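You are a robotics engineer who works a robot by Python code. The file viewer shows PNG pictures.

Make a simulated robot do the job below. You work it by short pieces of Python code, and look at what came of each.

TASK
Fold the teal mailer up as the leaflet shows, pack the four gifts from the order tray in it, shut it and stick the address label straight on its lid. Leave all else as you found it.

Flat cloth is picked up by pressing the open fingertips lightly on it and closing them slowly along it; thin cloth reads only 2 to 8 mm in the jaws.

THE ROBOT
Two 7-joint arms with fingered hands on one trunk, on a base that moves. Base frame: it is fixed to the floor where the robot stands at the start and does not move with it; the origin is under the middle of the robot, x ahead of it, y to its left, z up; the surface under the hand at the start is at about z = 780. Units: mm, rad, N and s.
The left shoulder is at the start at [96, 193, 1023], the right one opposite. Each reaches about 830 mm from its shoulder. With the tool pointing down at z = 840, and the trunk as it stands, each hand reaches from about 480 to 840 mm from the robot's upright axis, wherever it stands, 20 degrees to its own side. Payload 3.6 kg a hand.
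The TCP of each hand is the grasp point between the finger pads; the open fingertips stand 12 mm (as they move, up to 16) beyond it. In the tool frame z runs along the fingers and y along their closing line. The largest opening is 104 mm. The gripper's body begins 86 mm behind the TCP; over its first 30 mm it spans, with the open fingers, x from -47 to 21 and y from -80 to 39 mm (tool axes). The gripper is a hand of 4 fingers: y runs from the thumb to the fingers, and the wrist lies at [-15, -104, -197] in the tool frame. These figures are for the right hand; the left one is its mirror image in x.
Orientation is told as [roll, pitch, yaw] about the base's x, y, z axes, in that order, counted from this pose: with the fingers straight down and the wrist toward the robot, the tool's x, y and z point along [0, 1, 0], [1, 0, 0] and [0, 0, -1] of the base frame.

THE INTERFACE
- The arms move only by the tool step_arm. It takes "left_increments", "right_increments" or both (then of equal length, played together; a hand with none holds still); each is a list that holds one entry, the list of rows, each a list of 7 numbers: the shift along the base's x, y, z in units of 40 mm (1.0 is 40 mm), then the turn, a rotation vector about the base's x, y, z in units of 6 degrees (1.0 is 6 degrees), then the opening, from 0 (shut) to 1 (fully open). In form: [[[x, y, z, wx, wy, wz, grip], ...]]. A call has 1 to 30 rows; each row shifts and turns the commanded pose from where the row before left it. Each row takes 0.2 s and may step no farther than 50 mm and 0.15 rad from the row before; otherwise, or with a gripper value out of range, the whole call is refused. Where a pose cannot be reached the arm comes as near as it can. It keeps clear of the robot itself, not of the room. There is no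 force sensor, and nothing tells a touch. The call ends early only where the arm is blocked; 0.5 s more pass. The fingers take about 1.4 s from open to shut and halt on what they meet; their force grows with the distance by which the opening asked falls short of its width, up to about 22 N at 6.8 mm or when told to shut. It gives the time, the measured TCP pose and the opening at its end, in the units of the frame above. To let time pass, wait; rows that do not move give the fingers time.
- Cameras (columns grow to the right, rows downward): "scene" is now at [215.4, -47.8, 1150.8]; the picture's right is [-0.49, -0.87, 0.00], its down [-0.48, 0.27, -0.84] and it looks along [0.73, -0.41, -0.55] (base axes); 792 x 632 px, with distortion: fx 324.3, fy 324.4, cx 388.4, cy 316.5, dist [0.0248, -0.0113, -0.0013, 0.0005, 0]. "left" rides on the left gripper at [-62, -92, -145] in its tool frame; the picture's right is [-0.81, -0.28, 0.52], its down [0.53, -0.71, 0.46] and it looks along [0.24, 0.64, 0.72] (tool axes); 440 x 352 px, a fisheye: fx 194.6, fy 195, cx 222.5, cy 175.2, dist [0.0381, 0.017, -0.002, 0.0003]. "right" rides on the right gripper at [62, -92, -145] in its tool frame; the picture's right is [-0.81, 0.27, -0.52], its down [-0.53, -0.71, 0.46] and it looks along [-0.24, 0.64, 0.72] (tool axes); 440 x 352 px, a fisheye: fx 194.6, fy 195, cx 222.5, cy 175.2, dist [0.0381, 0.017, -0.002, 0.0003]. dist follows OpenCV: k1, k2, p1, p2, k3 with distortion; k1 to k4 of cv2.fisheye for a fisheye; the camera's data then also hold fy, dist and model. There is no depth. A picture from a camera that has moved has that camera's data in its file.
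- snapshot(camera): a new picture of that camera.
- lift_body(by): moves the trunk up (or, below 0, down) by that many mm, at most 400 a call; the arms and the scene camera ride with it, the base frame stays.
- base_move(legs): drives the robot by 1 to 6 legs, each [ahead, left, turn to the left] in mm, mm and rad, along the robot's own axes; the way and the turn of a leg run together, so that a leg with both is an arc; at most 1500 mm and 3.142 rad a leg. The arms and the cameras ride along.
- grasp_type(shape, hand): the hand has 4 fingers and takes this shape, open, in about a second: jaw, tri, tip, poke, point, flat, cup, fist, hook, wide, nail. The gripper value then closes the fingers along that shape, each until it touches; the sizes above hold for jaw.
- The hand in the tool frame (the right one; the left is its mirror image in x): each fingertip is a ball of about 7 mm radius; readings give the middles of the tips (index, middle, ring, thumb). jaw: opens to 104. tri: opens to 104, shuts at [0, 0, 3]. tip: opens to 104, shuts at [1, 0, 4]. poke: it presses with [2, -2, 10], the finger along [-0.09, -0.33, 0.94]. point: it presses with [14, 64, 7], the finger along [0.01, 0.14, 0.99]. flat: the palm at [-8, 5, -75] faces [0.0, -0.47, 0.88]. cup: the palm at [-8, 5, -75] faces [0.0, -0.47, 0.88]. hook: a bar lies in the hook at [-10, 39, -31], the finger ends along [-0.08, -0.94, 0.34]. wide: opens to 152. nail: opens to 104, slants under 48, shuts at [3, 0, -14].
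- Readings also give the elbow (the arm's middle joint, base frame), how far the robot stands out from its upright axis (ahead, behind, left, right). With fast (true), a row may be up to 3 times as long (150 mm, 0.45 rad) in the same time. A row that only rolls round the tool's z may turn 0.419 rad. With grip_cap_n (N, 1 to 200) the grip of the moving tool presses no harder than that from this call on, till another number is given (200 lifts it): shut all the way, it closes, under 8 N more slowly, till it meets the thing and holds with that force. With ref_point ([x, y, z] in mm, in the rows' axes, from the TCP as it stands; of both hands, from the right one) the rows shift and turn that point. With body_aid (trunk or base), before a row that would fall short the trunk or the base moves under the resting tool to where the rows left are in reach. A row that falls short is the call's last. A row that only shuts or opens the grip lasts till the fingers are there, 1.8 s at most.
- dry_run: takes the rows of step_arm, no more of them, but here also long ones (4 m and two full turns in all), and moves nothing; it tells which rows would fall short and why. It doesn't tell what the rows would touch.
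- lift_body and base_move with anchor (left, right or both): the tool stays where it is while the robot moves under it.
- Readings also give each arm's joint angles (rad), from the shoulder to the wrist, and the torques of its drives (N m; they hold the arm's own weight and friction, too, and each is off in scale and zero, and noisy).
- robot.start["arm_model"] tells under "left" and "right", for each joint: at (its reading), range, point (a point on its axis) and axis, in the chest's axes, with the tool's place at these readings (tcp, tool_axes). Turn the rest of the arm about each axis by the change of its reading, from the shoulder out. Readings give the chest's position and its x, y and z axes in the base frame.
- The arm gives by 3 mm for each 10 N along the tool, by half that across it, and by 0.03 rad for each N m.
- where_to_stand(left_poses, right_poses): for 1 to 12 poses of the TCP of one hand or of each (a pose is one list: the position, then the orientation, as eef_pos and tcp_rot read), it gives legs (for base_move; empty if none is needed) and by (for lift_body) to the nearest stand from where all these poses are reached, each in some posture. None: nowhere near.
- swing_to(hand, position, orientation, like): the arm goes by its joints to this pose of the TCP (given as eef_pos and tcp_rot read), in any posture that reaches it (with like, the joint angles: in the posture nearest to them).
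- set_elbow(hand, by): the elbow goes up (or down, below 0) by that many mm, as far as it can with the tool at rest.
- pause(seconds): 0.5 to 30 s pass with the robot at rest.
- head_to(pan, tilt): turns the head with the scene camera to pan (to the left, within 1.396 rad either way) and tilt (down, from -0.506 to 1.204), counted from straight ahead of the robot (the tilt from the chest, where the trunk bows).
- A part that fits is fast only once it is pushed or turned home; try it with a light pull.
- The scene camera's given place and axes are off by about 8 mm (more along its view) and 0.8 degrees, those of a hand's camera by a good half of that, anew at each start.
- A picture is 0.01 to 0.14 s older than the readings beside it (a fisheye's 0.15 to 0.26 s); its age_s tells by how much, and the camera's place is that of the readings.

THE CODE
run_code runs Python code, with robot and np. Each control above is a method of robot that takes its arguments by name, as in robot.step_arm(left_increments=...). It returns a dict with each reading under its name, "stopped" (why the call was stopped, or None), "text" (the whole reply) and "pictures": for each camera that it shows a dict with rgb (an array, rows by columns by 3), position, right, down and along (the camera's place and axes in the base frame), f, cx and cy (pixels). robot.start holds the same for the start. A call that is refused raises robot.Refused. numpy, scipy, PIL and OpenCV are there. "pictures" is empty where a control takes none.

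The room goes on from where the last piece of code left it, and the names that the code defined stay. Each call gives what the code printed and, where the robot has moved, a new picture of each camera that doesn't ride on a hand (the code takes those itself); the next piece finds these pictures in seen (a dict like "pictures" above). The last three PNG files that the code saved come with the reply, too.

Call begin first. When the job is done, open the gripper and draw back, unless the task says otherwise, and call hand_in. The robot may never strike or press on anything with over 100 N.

Request:
begin()

```text
The code runs in /workdir/runs/start0.
clock: 0.0
left_eef_pos: [484.1, -32.7, 977.2]
left_tcp_rot: [0.002, 0.001, -0.001]
left_width: 103.6
left_shape: jaw
left_fingertips: [[-5.6, 58.1, 3.5], [11.3, 58.7, 4.4], [28.2, 60.4, -0.3], [-0.4, -59.2, 2.1]]
left_joint angles: [2.274, 0.25, -1.119, 1.955, 1.108, -2.011, 1.47]
left_joint torques: [14.67, 1.62, 6.36, -1.33, -0.51, 0.14, 0.02]
left_elbow: [406.3, 239.6, 1055.2]
right_eef_pos: [357.9, -358.4, 947.4]
right_tcp_rot: [-0.002, -0.001, 0.002]
right_width: 103.8
right_shape: jaw
right_fingertips: [[6.1, 58.1, 3.0], [-11.2, 59.0, 4.4], [-27.9, 58.9, 0.0], [0.3, -58.3, 2.0]]
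right_joint angles: [0.265, 1.243, 1.138, 2.417, 1.525, -1.758, 0.55]
right_joint torques: [2.91, 14.44, 6.83, -1.28, -0.3, 0.42, -0.08]
right_elbow: [79.0, -496.6, 946.4]
trunk travel left (down, up): [-250.0, 286.0]
robot x, y, heading: [1.3, -1.0, -0.0]
stands out: [560.0, 292.0, 309.0, 566.0]
chest position: [79.7, 0.3, 1033.5]
chest axes: [[0.8012, 0.0, -0.5984], [0.0, 1.0, 0.0], [0.5984, 0.0, 0.8012]]
head pan, tilt: [-0.51, 0.579]
at 0 s; pictures: scene
```

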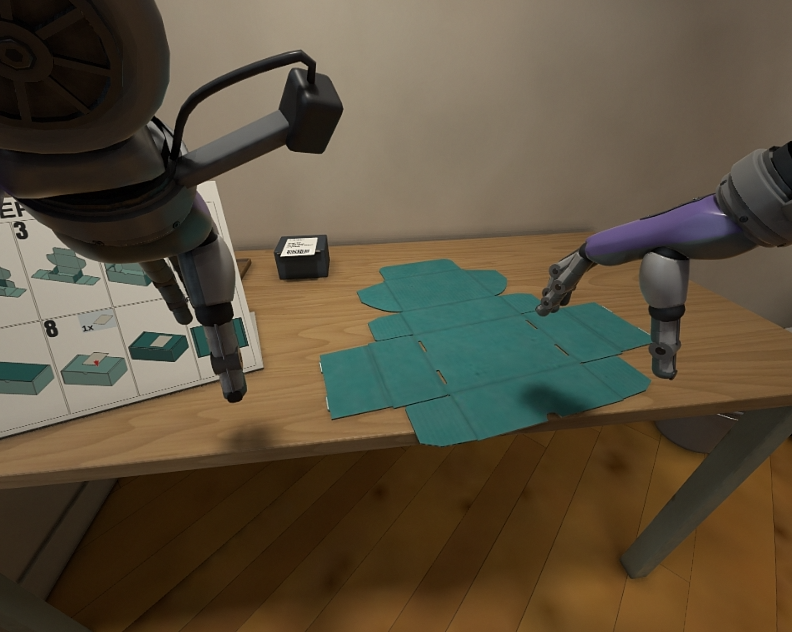

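```python
import os, json
from PIL import Image
print(os.getcwd())
print(robot.start.keys())
print(robot.start['arm_model'])
print({k:(v if k!='rgb' else v.shape) for k,v in robot.start['pictures']['scene'].items()})
for c in ['left','right']:
    r=robot.snapshot(camera=c)
    p=r['pictures'][c]
    print({k:(v if k!='rgb' else v.shape) for k,v in p.items()})
    Image.fromarray(p['rgb']).resize((880,704),Image.LANCZOS).save(f'{c}.png')
print([m for m in dir(robot) if not m.startswith('_')])
```

```text
/workdir/runs/start0
dict_keys(['stopped', 'text', 'clock', 'left_eef_pos', 'left_tcp_rot', 'left_width', 'left_shape', 'left_fingertips', 'left_joint angles', 'left_joint torques', 'left_elbow', 'right_eef_pos', 'right_tcp_rot', 'right_width', 'right_shape', 'right_fingertips', 'right_joint angles', 'right_joint torques', 'right_elbow', 'trunk travel left (down, up)', 'robot x, y, heading', 'stands out', 'chest position', 'chest axes', 'head pan, tilt', 'pictures', 'arm_model'])
{'left': {'at': [2.27416, 0.24871, -1.11823, 1.95459, 1.10741, -2.0101, 1.46887], 'range': [[-1.15192, 2.96706], [-0.40143, 2.56563], [-2.56563, 2.56563], [0.03491, 2.51327], [-2.86234, 2.86234], [-2.00713, 2.00713], [-3.00197, 3.00197]], 'point': [[20.0, 124.6, 0.0], [20.0, 192.6, 0.0], [89.2, 215.6, 58.7], [247.3, 244.0, 209.5], [230.8, 158.2, 250.8], [155.9, -18.2, 291.3], [208.7, -18.2, 276.0]], 'axis': [[0.0, -1.0, 0.0], [-0.6468, 0.0, 0.7626], [-0.7392, -0.2462, -0.6269], [0.6638, -0.4238, -0.6162], [0.3825, 0.9004, -0.2073], [-0.2783, -0.1016, -0.9551], [-0.9601, -0.0001, 0.2797]], 'slides': [False, False, False, False, False, False, False], 'tcp': [357.6, -33.2, 195.8], 'tool_axes': [[0.0, 1.0, 0.0001], [0.8012, 0.0, 0.5984], [0.5984, 0.0001, -0.8012]]}, 'right': {'at': [0.26512, 1.24285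, 1.13813, 2.41728, 1.52542, -1.75685, 0.5503], 'range': [[-1.15192, 2.96706], [-0.40143, 2.56563], [-2.56563, 2.56563], [0.03491, 2.51327], [-2.86234, 2.86234], [-2.00713, 2.00713], [-3.00197, 3.00197]], 'point': [[20.0, -124.6, 0.0], [20.0, -192.6, 0.0], [27.9, -281.2, -29.1], [51.6, -496.5, -69.6], [62.2, -473.7, 23.7], [73.1, -372.8, 191.2], [126.0, -372.8, 175.9]], 'axis': [[0.0, -1.0, 0.0], [-0.9651, 0.0, -0.262], [0.0844, -0.9467, -0.3108], [-0.9802, -0.135, 0.1452], [0.0556, 0.5154, 0.8552], [0.1455, -0.8515, 0.5037], [0.9605, -0.0005, -0.2784]], 'slides': [False, False, False, False, False, False, False], 'tcp': [275.0, -357.9, 95.9], 'tool_axes': [[0.0001, 1.0, -0.0016], [0.8004, 0.0009, 0.5995], [0.5995, -0.0013, -0.8004]]}}
{'position': array([ 215.4,  -47.8, 1150.8]), 'right': array([-0.4885, -0.8725,  0.    ]), 'down': array([-0.4783,  0.2678, -0.8364]), 'along': array([ 0.7297, -0.4086, -0.5482]), 'f': 324.3, 'cx': 388.4, 'cy': 316.5, 'fy': 324.4, 'dist': array([ 0.0248, -0.0113, -0.0013,  0.0005,  0.    ]), 'model': 'radial', 'age_s': 0.037, 'rgb': (632, 792, 3)}
{'position': array([ 391.8,  -94.8, 1123.2]), 'right': array([-0.274 , -0.8113, -0.5165]), 'down': array([-0.713 ,  0.5317, -0.457 ]), 'along': array([ 0.6455,  0.243 , -0.7241]), 'f': 194.6, 'cx': 222.5, 'cy': 175.2, 'fy': 195.0, 'dist': array([ 0.0381,  0.017 , -0.002 ,  0.0003]), 'model': 'fisheye', 'age_s': 0.201, 'rgb': (352, 440, 3)}
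{'position': array([ 264.3, -295.7, 1091.7]), 'right': array([ 0.274 , -0.8094,  0.5194]), 'down': array([-0.7122, -0.5337, -0.4562]), 'along': array([ 0.6464, -0.2449, -0.7226]), 'f': 194.6, 'cx': 222.5, 'cy': 175.2, 'fy': 195.0, 'dist': array([ 0.0381,  0.017 , -0.002 ,  0.0003]), 'model': 'fisheye', 'age_s': 0.222, 'rgb': (352, 440, 3)}
['Refused', 'start']
at 0 s; pictures: left.png, right.png
```

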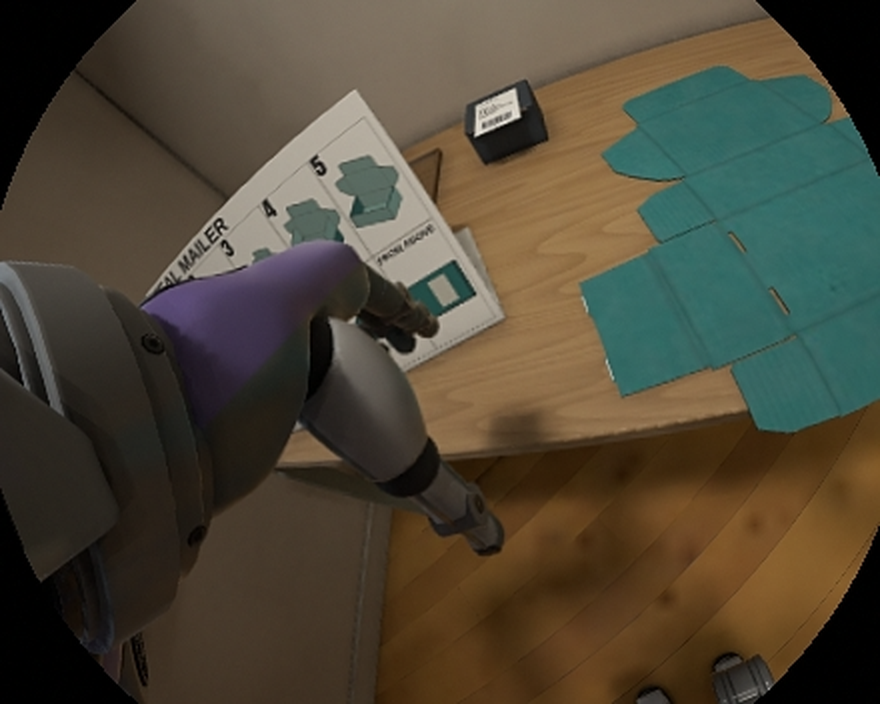

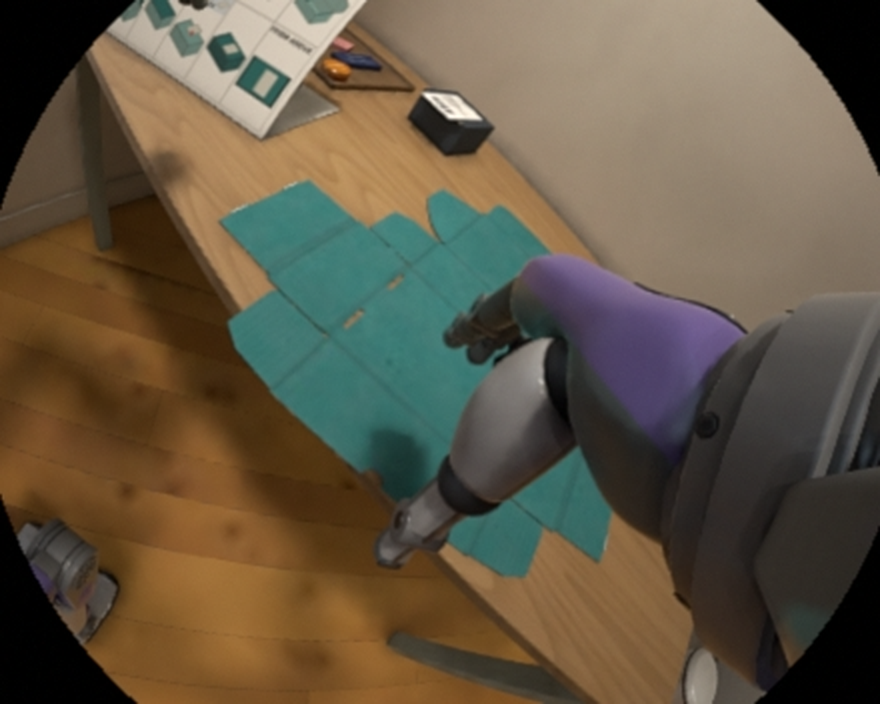

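```python
lib = r'''
import numpy as np, cv2
from PIL import Image, ImageDraw
from scipy.spatial.transform import Rotation as Rot, Slerp
R0=np.array([[0,1,0],[1,0,0],[0,0,-1.]]).T
def rpy2R(rpy): return Rot.from_euler('xyz',rpy).as_matrix()@R0
def R2rpy(R): return Rot.from_matrix(R@R0.T).as_euler('xyz')
def unit(v):
    v=np.array(v,float); return v/np.linalg.norm(v)
def camR(p):
    M=np.array([p['right'],p['down'],p['along']]).T
    u,s,vt=np.linalg.svd(M); return u@vt
def Kmat(p): return np.array([[p['f'],0,p['cx']],[0,p['fy'],p['cy']],[0,0,1.]])
def proj(p,X):
    X=np.atleast_2d(np.array(X,float)); Xc=(X-p['position'])@camR(p)
    d=p['dist']
    if p['model']=='fisheye':
        r=np.hypot(Xc[:,0],Xc[:,1]); th=np.arctan2(r,Xc[:,2])
        td=th*(1+d[0]*th**2+d[1]*th**4+d[2]*th**6+d[3]*th**8)
        x=td*Xc[:,0]/np.maximum(r,1e-9); y=td*Xc[:,1]/np.maximum(r,1e-9)
    else:
        z=np.where(Xc[:,2]>1e-3,Xc[:,2],1e-3)
        a=Xc[:,0]/z; b=Xc[:,1]/z; r2=np.minimum(a*a+b*b,3.2)
        k=1+d[0]*r2+d[1]*r2**2+d[4]*r2**3
        x=a*k+2*d[2]*a*b+d[3]*(r2+2*a*a); y=b*k+d[2]*(r2+2*b*b)+2*d[3]*a*b
    return np.stack([p['f']*x+p['cx'],p['fy']*y+p['cy']],1)
def ray(p,uv):
    uv=np.atleast_2d(np.array(uv,float)); d=p['dist']
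    x=(uv[:,0]-p['cx'])/p['f']; y=(uv[:,1]-p['cy'])/p['fy']
    if p['model']=='fisheye':
        td=np.hypot(x,y); th=td.copy()
        for _ in range(20):
            f=th*(1+d[0]*th**2+d[1]*th**4+d[2]*th**6+d[3]*th**8)-td
            df=1+3*d[0]*th**2+5*d[1]*th**4+7*d[2]*th**6+9*d[3]*th**8
            th=th-f/df
        s=np.sin(th)/np.maximum(td,1e-9)
        v=np.stack([x*s,y*s,np.cos(th)],1)
    else:
        a=x.copy(); b=y.copy()
        for _ in range(30):
            r2=a*a+b*b; k=1+d[0]*r2+d[1]*r2**2+d[4]*r2**3
            a=(x-2*d[2]*a*b-d[3]*(r2+2*a*a))/k; b=(y-d[2]*(r2+2*b*b)-2*d[3]*a*b)/k
        v=np.stack([a,b,np.ones_like(a)],1); v/=np.linalg.norm(v,axis=1)[:,None]
    return v@camR(p).T
def onz(p,uv,z):
    v=ray(p,uv); t=(z-p['position'][2])/v[:,2]
    return p['position']+v*t[:,None]
def onplane(p,uv,P,n):
    v=ray(p,uv); n=np.array(n,float); t=((np.array(P)-p['position'])@n)/(v@n)
    return p['position']+v*t[:,None]
def tri(obs):
    A=np.zeros((3,3)); b=np.zeros(3); rs=[]
    for p,uv in obs:
        v=ray(p,uv)[0]; M=np.eye(3)-np.outer(v,v); A+=M; b+=M@p['position']; rs.append((M,p['position']))
    X=np.linalg.solve(A,b)
    return X,[round(float(np.linalg.norm(M@(X-c))),1) for M,c in rs]
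def save(img,name,s=1):
    im=Image.fromarray(np.ascontiguousarray(img))
    if s!=1: im=im.resize((int(im.width*s),int(im.height*s)),Image.BICUBIC)
    im.save(name)
def crop(p,x0,y0,x1,y1,s,name=None,grid=20,gain=1.0):
    img=p['rgb'] if isinstance(p,dict) else p
    im=Image.fromarray(np.clip(img[y0:y1,x0:x1]*gain,0,255).astype(np.uint8)).resize(((x1-x0)*s,(y1-y0)*s),Image.BICUBIC)
    d=ImageDraw.Draw(im)
    if grid:
        for x in range((x0//grid+1)*grid,x1,grid):
            X=(x-x0+.5)*s; d.line([(X,0),(X,8)],fill=(255,255,0)); d.text((X+2,8),str(x),fill=(255,255,0))
        for y in range((y0//grid+1)*grid,y1,grid):
            Y=(y-y0+.5)*s; d.line([(0,Y),(8,Y)],fill=(255,255,0)); d.text((10,Y-5),str(y),fill=(255,255,0))
    if name: im.save(name)
    return im
def planeview(p,O,ex,ey,xr,yr,s=2,name=None,grid=50,gain=1.0,lines=True):
    # image right = ex, image up = ey
    O=np.array(O,float); ex=np.array(ex,float); ey=np.array(ey,float)
    xs=np.arange(xr[0],xr[1],1/s); ys=np.arange(yr[1],yr[0],-1/s)
    XX,YY=np.meshgrid(xs,ys); P=O+XX.reshape(-1,1)*ex+YY.reshape(-1,1)*ey
    uv=proj(p,P).astype(np.float32).reshape(len(ys),len(xs),2)
    out=cv2.remap(p['rgb'],uv[...,0],uv[...,1],cv2.INTER_CUBIC)
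    im=Image.fromarray(np.clip(out*float(gain),0,255).astype(np.uint8)); d=ImageDraw.Draw(im,'RGBA')
    if grid:
        for x in range(int(np.ceil(xr[0]/grid))*grid,int(xr[1]),grid):
            X=(x-xr[0])*s; d.line([(X,0),(X,im.height if lines else 8)],fill=(255,255,0,70 if lines else 255)); d.text((X+2,2),str(x),fill=(255,255,0))
        for y in range(int(np.ceil(yr[0]/grid))*grid,int(yr[1]),grid):
            Y=(yr[1]-y)*s; d.line([(0,Y),(im.width if lines else 8,Y)],fill=(255,255,0,70 if lines else 255)); d.text((2,Y-11),str(y),fill=(255,255,0))
    if name: im.save(name)
    return im
'''
open('lib.py','w').write(lib); exec(lib)
np.set_printoptions(precision=1,suppress=True,linewidth=160)
S0=robot.start['pictures']['scene']
print(onz(S0,[[0,478],[400,436],[790,395],[250,250],[590,232],[790,330]],780))
planeview(S0,[0,0,780],[0,-1,0],[1,0,0],(-200,1000),(100,1100),s=0.9,name='top.png',grid=100)
```

```text
[[  628.6   245.6   780. ]
 [  447.9  -195.6   780. ]
 [  223.7  -745.6   780. ]
 [ 1230.8  -138.6   780. ]
 [  830.4 -1177.3   780. ]
 [  286.7  -976.6   780. ]]
at 0 s; pictures: top.png
```

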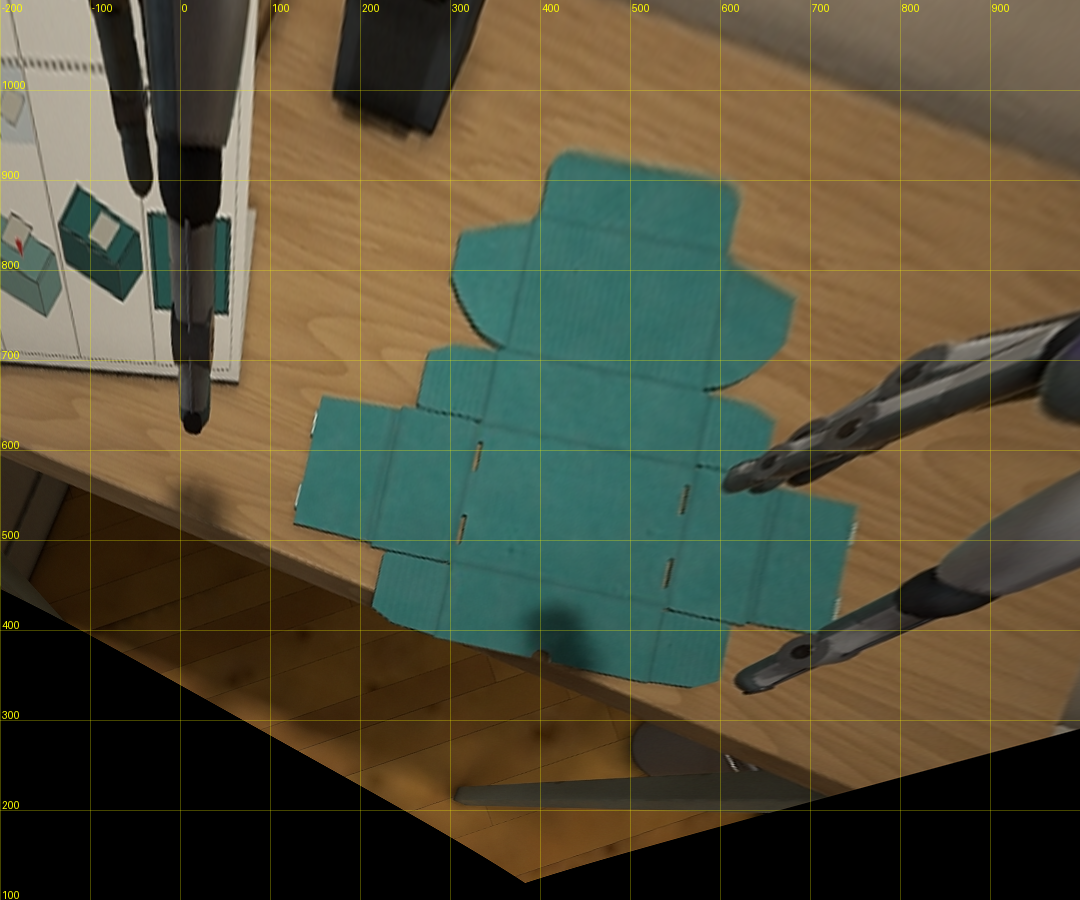

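```python
lib2 = r'''
ST={'r':robot.start}
CMD={}
GR={'left':1.0,'right':1.0}
def sync(r,hands=('left','right')):
    for h in hands: CMD[h]=(np.array(r[h+'_eef_pos'],float),rpy2R(r[h+'_tcp_rot']))
def upd(r):
    if 'left_eef_pos' in r: ST['r']=r
    return r
def pose(h):
    r=ST['r']; return np.array(r[h+'_eef_pos'],float),rpy2R(r[h+'_tcp_rot'])
def tips(h):
    p,R=pose(h); return p+np.array(ST['r'][h+'_fingertips'])@R.T
def rep(r=None,hands=('left','right')):
    r=r or ST['r']
    for h in hands:
        p=np.array(r[h+'_eef_pos']); R=rpy2R(r[h+'_tcp_rot'])
        e=p-CMD[h][0]; er=np.degrees(Rot.from_matrix(R@CMD[h][1].T).as_rotvec())
        print(h,'p',p,'err',e,'rerr',er,'w',r[h+'_width'])
    if r.get('stopped'): print('STOPPED',r['stopped'])
def mkrows(h,wps):
    p,R=CMD[h]; rows=[]
    for (q,Q,g) in wps:
        rows.append([*((q-p)/40),*(np.degrees(Rot.from_matrix(Q@R.T).as_rotvec())/6),float(np.clip(g,0,1))])
        p,R=q,Q
    return [[float(x) for x in r] for r in rows]
def nsteps(a,b,v,w):
    return max(1,int(np.ceil(np.linalg.norm(b[0]-a[0])/v-1e-6)),int(np.ceil(np.linalg.norm(Rot.from_matrix(b[1]@a[1].T).as_rotvec())/w-1e-6)))
def interp(a,b,n,g):
    rv=Rot.from_matrix(b[1]@a[1].T).as_rotvec()
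    return [(a[0]+(b[0]-a[0])*k/n,Rot.from_rotvec(rv*k/n).as_matrix()@a[1],g) for k in range(1,n+1)]
def play(L=None,R=None,quiet=False,**kw):
    W={h:w for h,w in (('left',L),('right',R)) if w}
    n=max(len(w) for w in W.values())
    for h in W: W[h]=list(W[h])+[W[h][-1]]*(n-len(W[h]))
    for i in range(0,n,30):
        a={h+'_increments':[mkrows(h,W[h][i:i+30])] for h in W}
        r=upd(robot.step_arm(**a,**kw))
        for h in W:
            last=W[h][i:i+30][-1]; CMD[h]=(last[0],last[1]); GR[h]=last[2]
        if r.get('stopped'):
            print('STOPPED:',r['stopped']); rep(r,tuple(W)); sync(r,tuple(W)); return r
    if not quiet: rep(r,tuple(W))
    return r
def path(h,targets,v=30,w=0.12,start=None):
    a=start or CMD[h]; out=[]; g=GR[h]
    for t in targets:
        q=a[0] if t[0] is None else np.array(t[0],float); Q=a[1] if len(t)<2 or t[1] is None else t[1]
        if len(t)>2 and t[2] is not None: g=t[2]
        out+=interp(a[:2],(q,Q),nsteps(a[:2],(q,Q),v,w),g); a=(q,Q)
    return out
def go(h,p=None,R=None,g=None,v=30,w=0.12,**kw):
    W=path(h,[(p,R,g)],v,w)
    return play(**{('L' if h=='left' else 'R'):W},**kw)
def dry(h,W):
    rows=mkrows(h,W)
    r=robot.dry_run(**{h+'_increments':[rows]}); return r['text']
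def snap(c):
    r=robot.snapshot(camera=c); return r['pictures'][c]
def head(pan,tilt):
    r=upd(robot.head_to(pan=pan,tilt=tilt)); return r
'''
open('lib2.py','w').write(lib2); exec(lib2)
sync(robot.start)
p,R=CMD['left']
W=path('left',[([430,330,980],Rot.from_euler('z',0.5).as_matrix()@R)])
print(dry('left',W))
```

```text
every row is in reach
left fingertips at the last pose, as now bent (base frame): [[483.0, 352.0, 977.0], [476.0, 367.0, 976.0], [468.0, 383.0, 980.0], [377.0, 301.0, 978.0]]
at 0 s; pictures: scene
```

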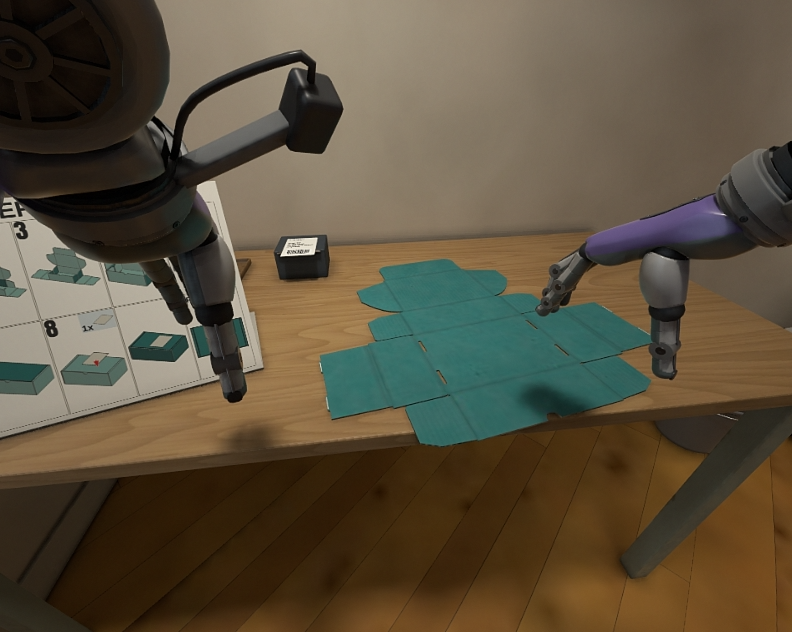

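```python
r=head(0.7,0.5); p=r['pictures'].get('scene') or snap('scene'); save(p['rgb'],'a.png'); Sa=p
r=head(-1.2,0.5); p=r['pictures'].get('scene') or snap('scene'); save(p['rgb'],'b.png'); Sb=p
r=head(0.15,0.3)
```

```text
at 6 s; pictures: scene, a.png, b.png
```

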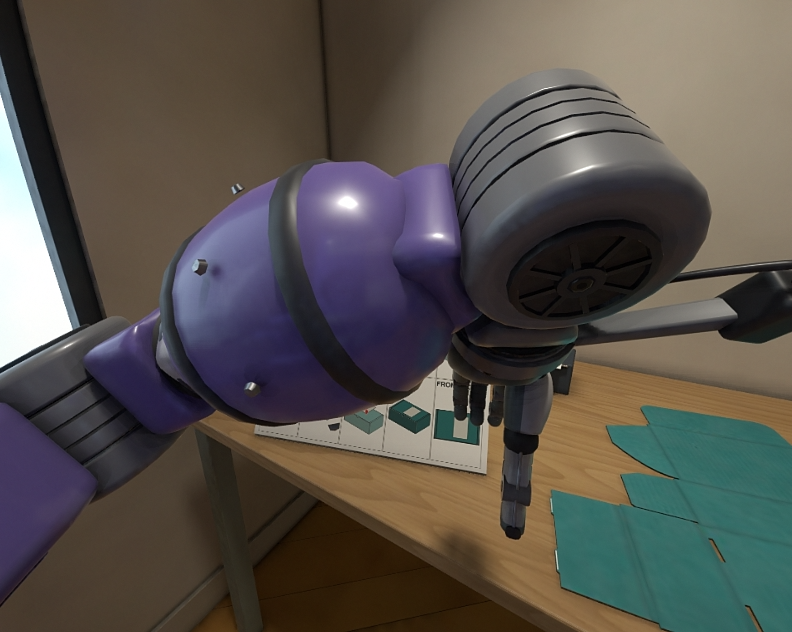

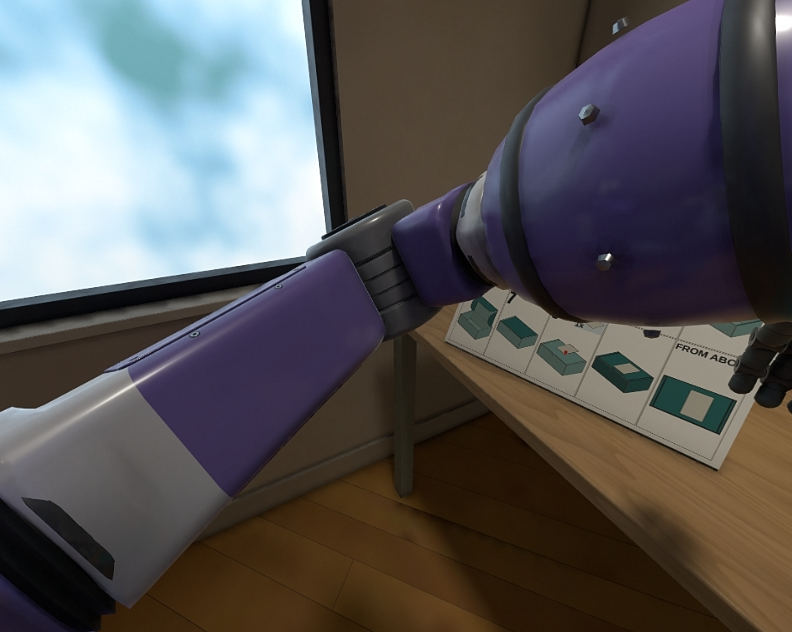

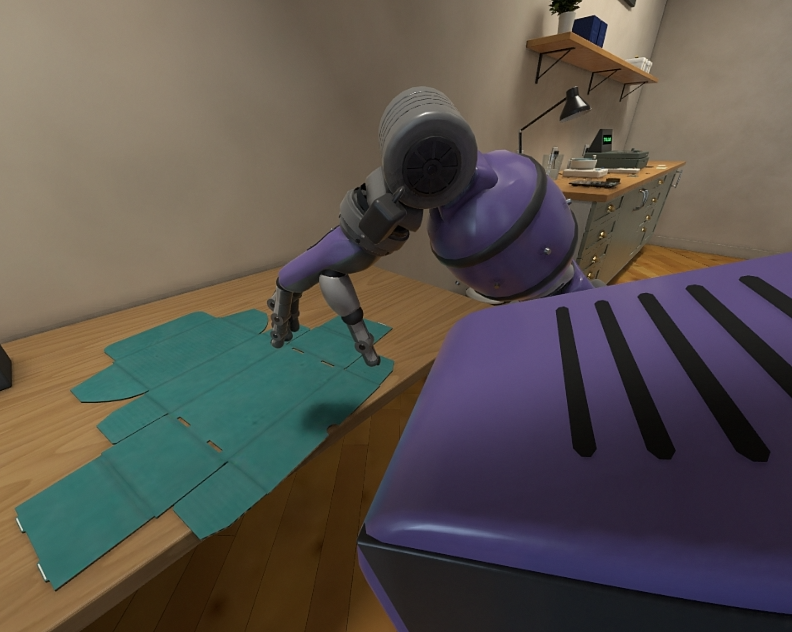

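```python
print(onz(Sa,[[410,470],[200,545],[410,330]],0), onz(Sa,[[410,332]],780))
play(L=W)
r=head(0.15,0.35); S1=snap('scene')
print(ST['r']['text'])
```

```text
[[ 910.8  546.3    0. ]
 [ 254.9  905.1    0. ]
 [1782.5 1198.2    0. ]] [[714.9 430.  780. ]]
left p [428.4 329.7 981.2] err [-1.6 -0.3  1.2] rerr [-0.4 -0.1 -0.2] w 103.6
clock: 10.0
left_eef_pos: [428.4, 329.4, 981.4]
left_tcp_rot: [-0.002, 0.0, 0.497]
left_width: 103.6
left_shape: jaw
left_fingertips: [[-5.6, 58.1, 3.5], [11.3, 58.7, 4.4], [28.2, 60.4, -0.3], [-0.4, -59.2, 2.1]]
left_joint angles: [2.562, 1.412, -1.304, 2.299, 1.374, -1.84, 1.26]
left_joint torques: [7.31, -2.06, 5.71, -2.52, -0.52, 0.28, 0.0]
left_elbow: [166.7, 495.2, 1051.0]
right_eef_pos: [357.9, -358.4, 947.4]
right_tcp_rot: [-0.002, -0.001, 0.002]
right_width: 103.8
right_shape: jaw
right_fingertips: [[6.1, 58.1, 3.0], [-11.2, 59.0, 4.4], [-27.9, 58.9, 0.0], [0.3, -58.3, 2.0]]
right_joint angles: [0.271, 1.251, 1.147, 2.414, 1.536, -1.763, 0.553]
right_joint torques: [2.77, 14.47, 6.54, -1.44, -0.28, 0.41, -0.07]
right_elbow: [83.1, -495.0, 949.2]
trunk travel left (down, up): [-250.0, 286.0]
robot x, y, heading: [1.3, -1.0, -0.0]
stands out: [495.0, 292.0, 564.0, 566.0]
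chest position: [81.6, -0.1, 1032.0]
chest axes: [[0.7994, 0.0, -0.6008], [0.0, 1.0, 0.0], [0.6008, 0.0, 0.7994]]
head pan, tilt: [0.152, 0.351]
at 10 s; pictures: scene
```

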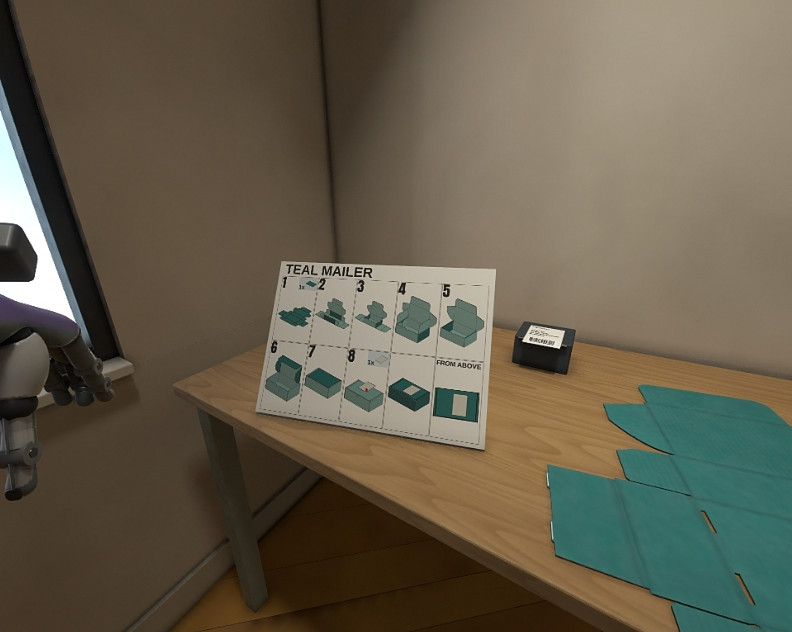

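```python
crop(S1,250,255,505,455,5,'a.png',grid=0,gain=1.4)
print(onz(S1,[[256,412],[485,450],[174,386]],780))
```

```text
[[716.7 348.6 780. ]
 [679.6 -77.  780. ]
 [776.4 574.9 780. ]]
at 10 s; pictures: a.png
```

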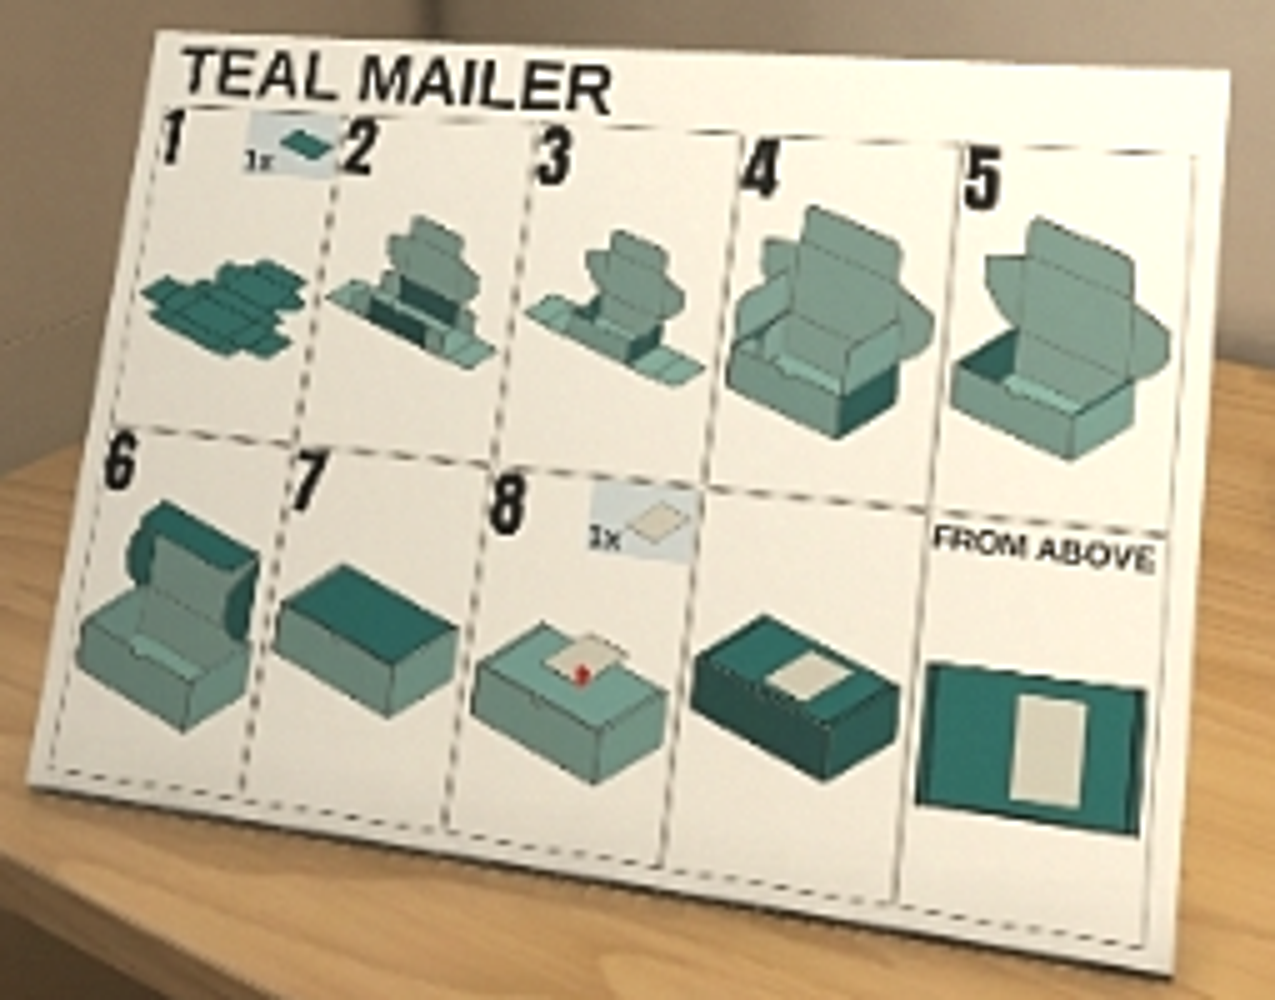

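```python
r=upd(robot.lift_body(by=280)); sync(r); print(r['text'])
r=head(-0.1,0.6); S2=snap('scene'); print(S2['position'],S2['along'])
```

```text
clock: 14.0
left_eef_pos: [430.3, 329.2, 1259.0]
left_tcp_rot: [0.005, -0.001, 0.497]
left_width: 103.6
left_shape: jaw
left_fingertips: [[-5.6, 58.1, 3.5], [11.3, 58.7, 4.4], [28.2, 60.4, -0.3], [-0.4, -59.2, 2.1]]
left_joint angles: [1.566, 1.143, -0.845, 2.026, 1.1, -1.918, 1.107]
left_joint torques: [11.47, 3.42, 6.24, -0.61, -0.42, 0.34, 0.02]
left_elbow: [159.7, 470.1, 1304.7]
right_eef_pos: [357.5, -358.0, 1225.1]
right_tcp_rot: [0.0, 0.001, 0.002]
right_width: 103.8
right_shape: jaw
right_fingertips: [[6.1, 58.1, 3.0], [-11.2, 59.0, 4.4], [-27.9, 58.9, 0.0], [0.3, -58.3, 2.0]]
right_joint angles: [0.286, 1.415, 0.408, 2.203, 1.396, -1.56, 0.562]
right_joint torques: [5.58, 15.12, 8.98, -0.46, -0.37, 0.36, -0.1]
right_elbow: [43.3, -500.0, 1273.5]
trunk travel left (down, up): [-530.0, 6.0]
robot x, y, heading: [1.3, -1.0, -0.0]
stands out: [496.0, 260.0, 543.0, 573.0]
chest position: [-8.6, 0.0, 1307.8]
chest axes: [[0.9877, 0.0, -0.156], [0.0, 1.0, 0.0001], [0.156, -0.0001, 0.9877]]
head pan, tilt: [0.152, 0.351]
[ 108.1   -9.7 1440.8] [ 0.8 -0.1 -0.6]
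at 15 s; pictures: scene
```

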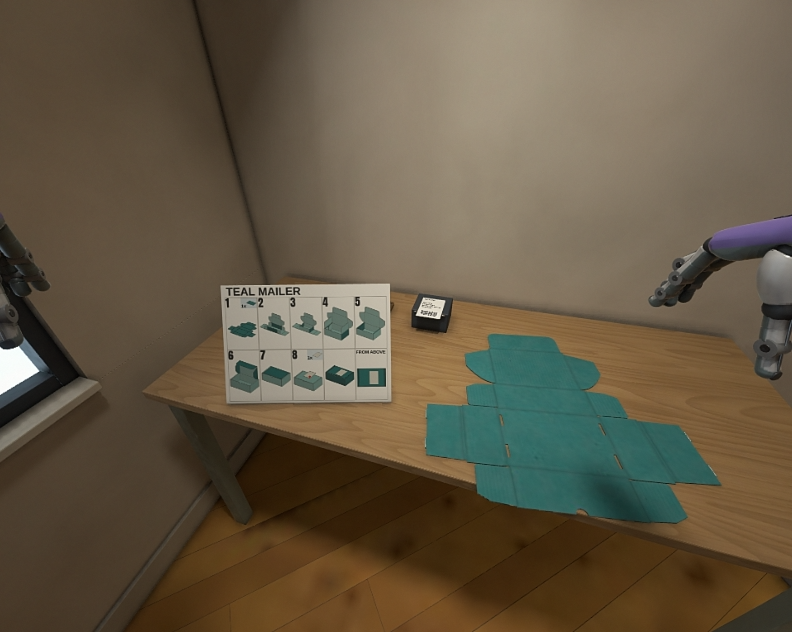

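```python
planeview(S2,[0,0,780],[0,-1,0],[1,0,0],(-600,1100),(100,1400),s=0.7,name='top.png',grid=100)
r=head(-0.3,1.2); S3=snap('scene'); print(S3['position'],S3['along'])
```

```text
[  68.7  -17.7 1392.6] [ 0.3 -0.1 -0.9]
at 17 s; pictures: scene, top.png
```

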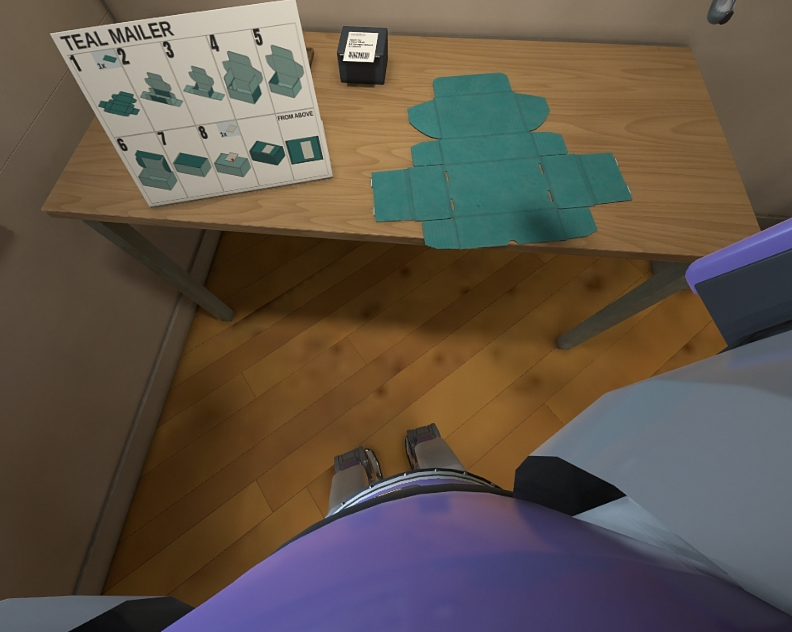

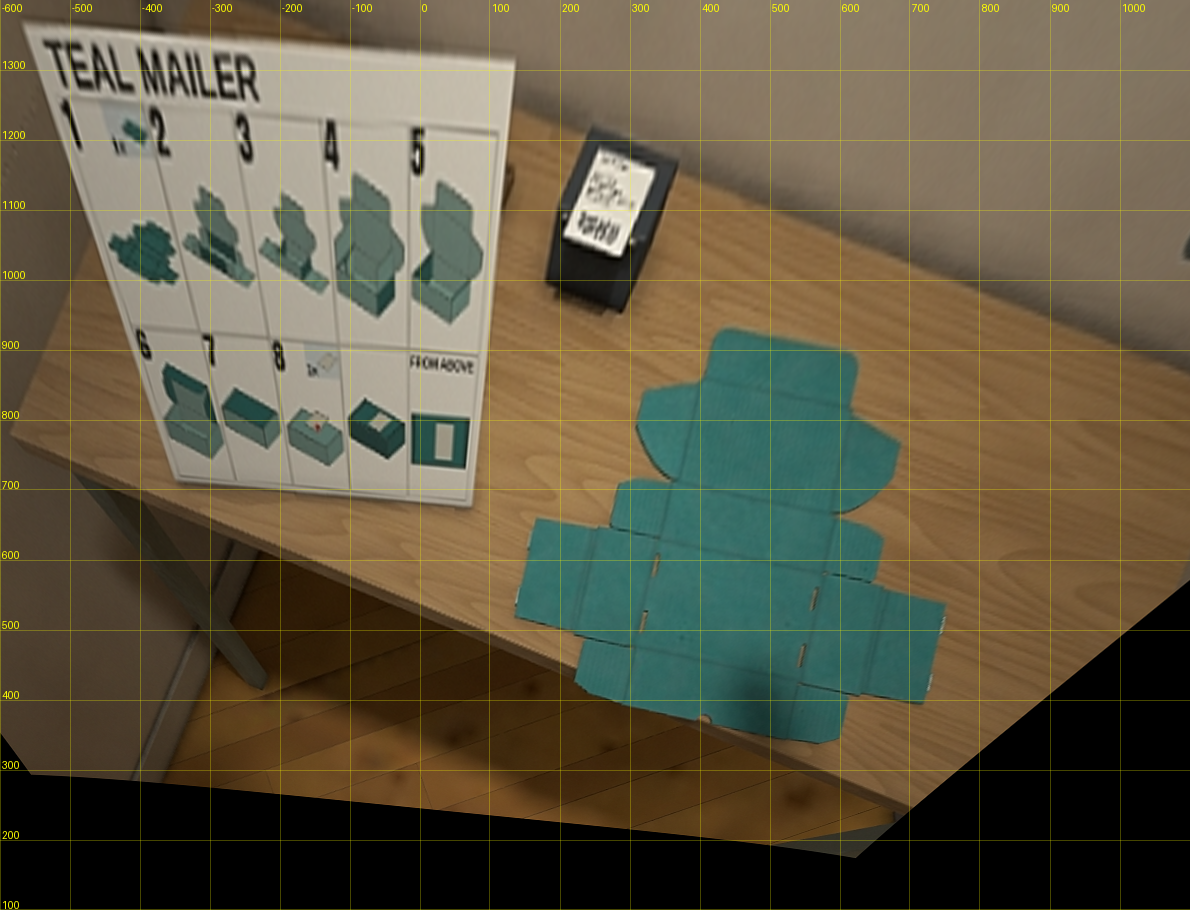

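```python
for a,b in [([281,261],[220,285]),([495,269],[390,284]),([256,412],[227,403]),([485,450],[391,403])]:
    print(tri([(S1,a),(S2,b)]))
pl,Rl=CMD['left']
W=path('left',[([300,330,1259],Rot.from_euler('z',0.3).as_matrix()@Rl)])
print(dry('left',W))
```

```text
(array([ 855.9,  333.3, 1048.1]), [0.5, 0.5])
(array([ 809.3,  -83.5, 1054.2]), [1.0, 1.0])
(array([711.7, 345.8, 783.6]), [0.5, 0.5])
(array([647. , -70.4, 808.4]), [0.1, 0.1])
every row is in reach
left fingertips at the last pose, as now bent (base frame): [[343.0, 368.0, 1257.0], [332.0, 381.0, 1256.0], [320.0, 393.0, 1260.0], [257.0, 288.0, 1258.0]]
at 17 s; pictures: scene
```

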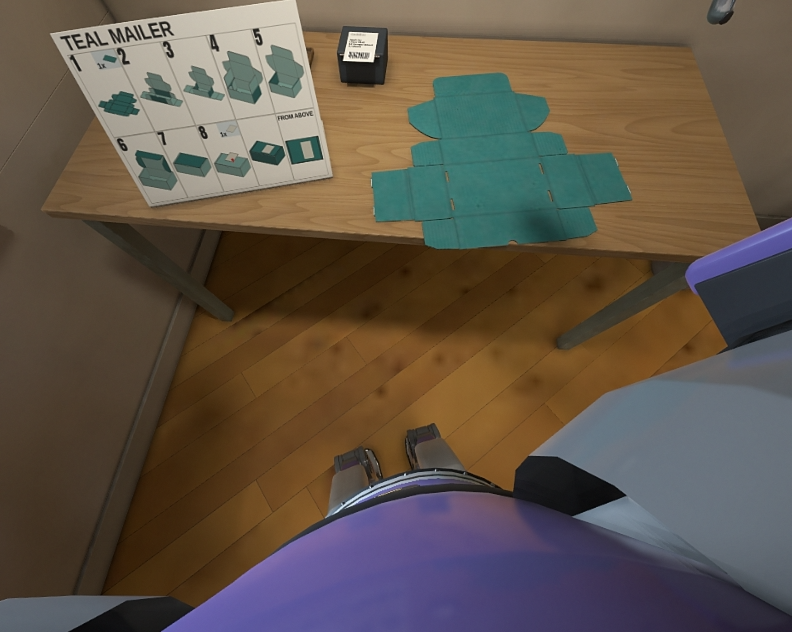

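```python
play(L=W)
r=upd(robot.base_move(legs=[[200,0,0]])); sync(r); print(r['stopped'], r['robot x, y, heading'])
r=upd(robot.lift_body(by=-280)); sync(r); print(r['stopped'], r['chest position'], r['stands out'])
r=head(0.35,0.5); S4=snap('scene'); print(S4['position'],S4['along'])
A=np.array([716,348,781.]);B=np.array([680,-77,781.]);C=np.array([832,125,1051.])
ex=unit(B-A); ey=C-A; ey=unit(ey-ex*(ey@ex))
planeview(S4,A,ex,ey,(-20,450),(-20,320),s=3,name='a.png',grid=0,gain=1.3)
```

```text
left p [ 297.7  330.1 1259.3] err [-2.3  0.1  0.3] rerr [-0.2 -0.   0.3] w 103.6
None [201.3, -0.9, 0.001]
None [280.5, -0.3, 1037.1] [434.0, 292.0, 564.0, 562.0]
[ 423.9   34.4 1160.4] [ 0.8  0.3 -0.5]
at 26 s; pictures: scene, a.png
```

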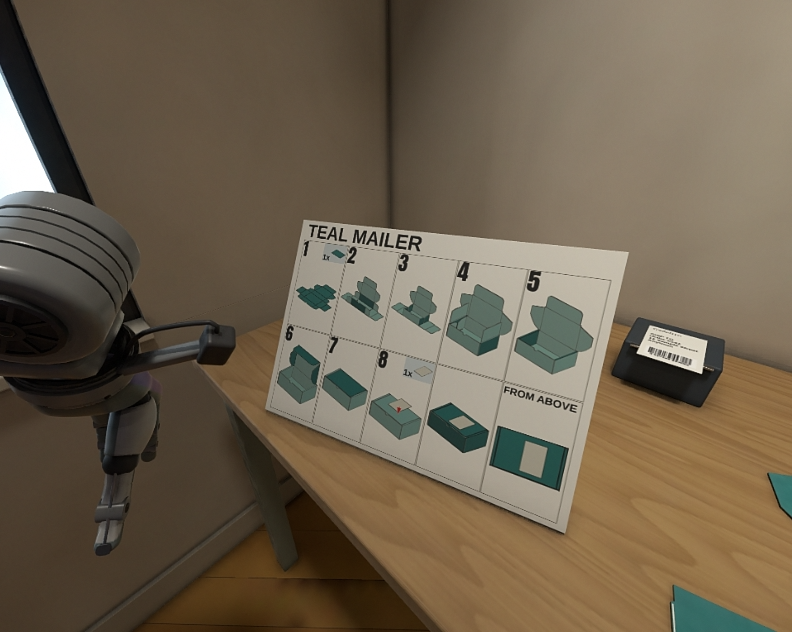

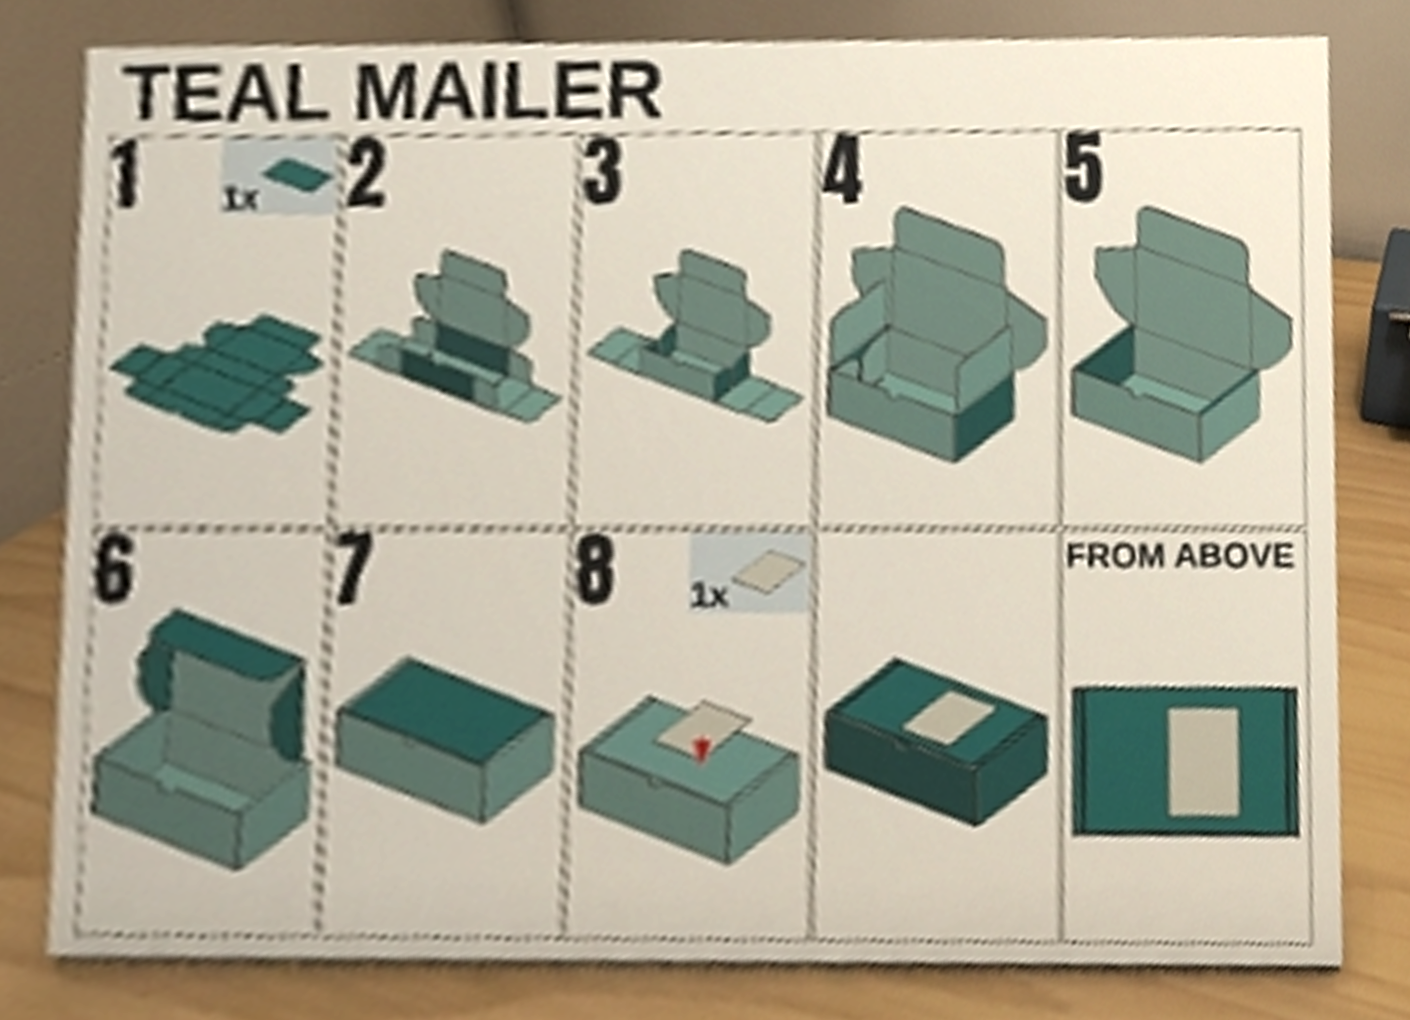

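```python
crop(S4,600,300,740,420,8,'a.png',gain=1.3)
r=upd(robot.lift_body(by=120)); sync(r); print(r['stopped'], r['chest position'], r['stands out'])
def base_to(x,y,th,**kw):
    bx,by,bt=ST['r']['robot x, y, heading']
    d=np.array([x-bx,y-by]); c,s=np.cos(bt),np.sin(bt)
    loc=[float(c*d[0]+s*d[1]),float(-s*d[0]+c*d[1])]
    legs=[]
    if np.hypot(*loc)>1: legs.append([loc[0],loc[1],0.0])
    if abs(th-bt)>0.005: legs.append([0.0,0.0,float(th-bt)])
    r=upd(robot.base_move(legs=legs,**kw)); sync(r); print('base',r['stopped'], r['robot x, y, heading']); return r
base_to(20,-327,-0.213)
r=head(0,0.8); S5=snap('scene'); print(S5['position'],S5['along']); print(r['text'])
```

```text
None [259.0, 1.0, 1147.5] [434.0, 267.0, 561.0, 565.0]
base None [17.6, -328.6, -0.213]
[ 204.1 -365.4 1248.6] [ 0.7 -0.1 -0.7]
clock: 34.1
left_eef_pos: [406.7, -71.0, 995.9]
left_tcp_rot: [0.286, 0.267, 0.625]
left_width: 103.6
left_shape: jaw
left_fingertips: [[-5.6, 58.1, 3.5], [11.3, 58.7, 4.4], [28.2, 60.4, -0.3], [-0.4, -59.2, 2.1]]
left_joint angles: [2.571, 1.4, -1.768, 2.417, 1.489, -2.012, 1.641]
left_joint torques: [7.25, -2.92, 5.66, -1.82, -0.29, -0.24, 0.01]
left_elbow: [270.5, 127.8, 1173.6]
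right_eef_pos: [291.2, -749.7, 1066.5]
right_tcp_rot: [-0.002, -0.001, -0.215]
right_width: 103.8
right_shape: jaw
right_fingertips: [[6.1, 58.1, 3.0], [-11.2, 59.0, 4.4], [-27.9, 58.9, 0.0], [0.3, -58.3, 2.0]]
right_joint angles: [0.531, 1.225, 0.792, 2.363, 1.456, -1.847, 0.546]
right_joint torques: [4.03, 15.28, 6.55, -0.88, -0.29, 0.42, -0.05]
right_elbow: [9.6, -827.2, 1050.6]
trunk travel left (down, up): [-371.0, 165.0]
robot x, y, heading: [17.6, -328.6, -0.213]
stands out: [433.0, 267.0, 561.0, 566.0]
chest position: [74.8, -338.1, 1147.9]
chest axes: [[0.8431, -0.1835, -0.5055], [0.2127, 0.9771, 0.0], [0.4939, -0.1075, 0.8629]]
head pan, tilt: [0.002, 0.801]
at 34 s; pictures: scene, a.png
```

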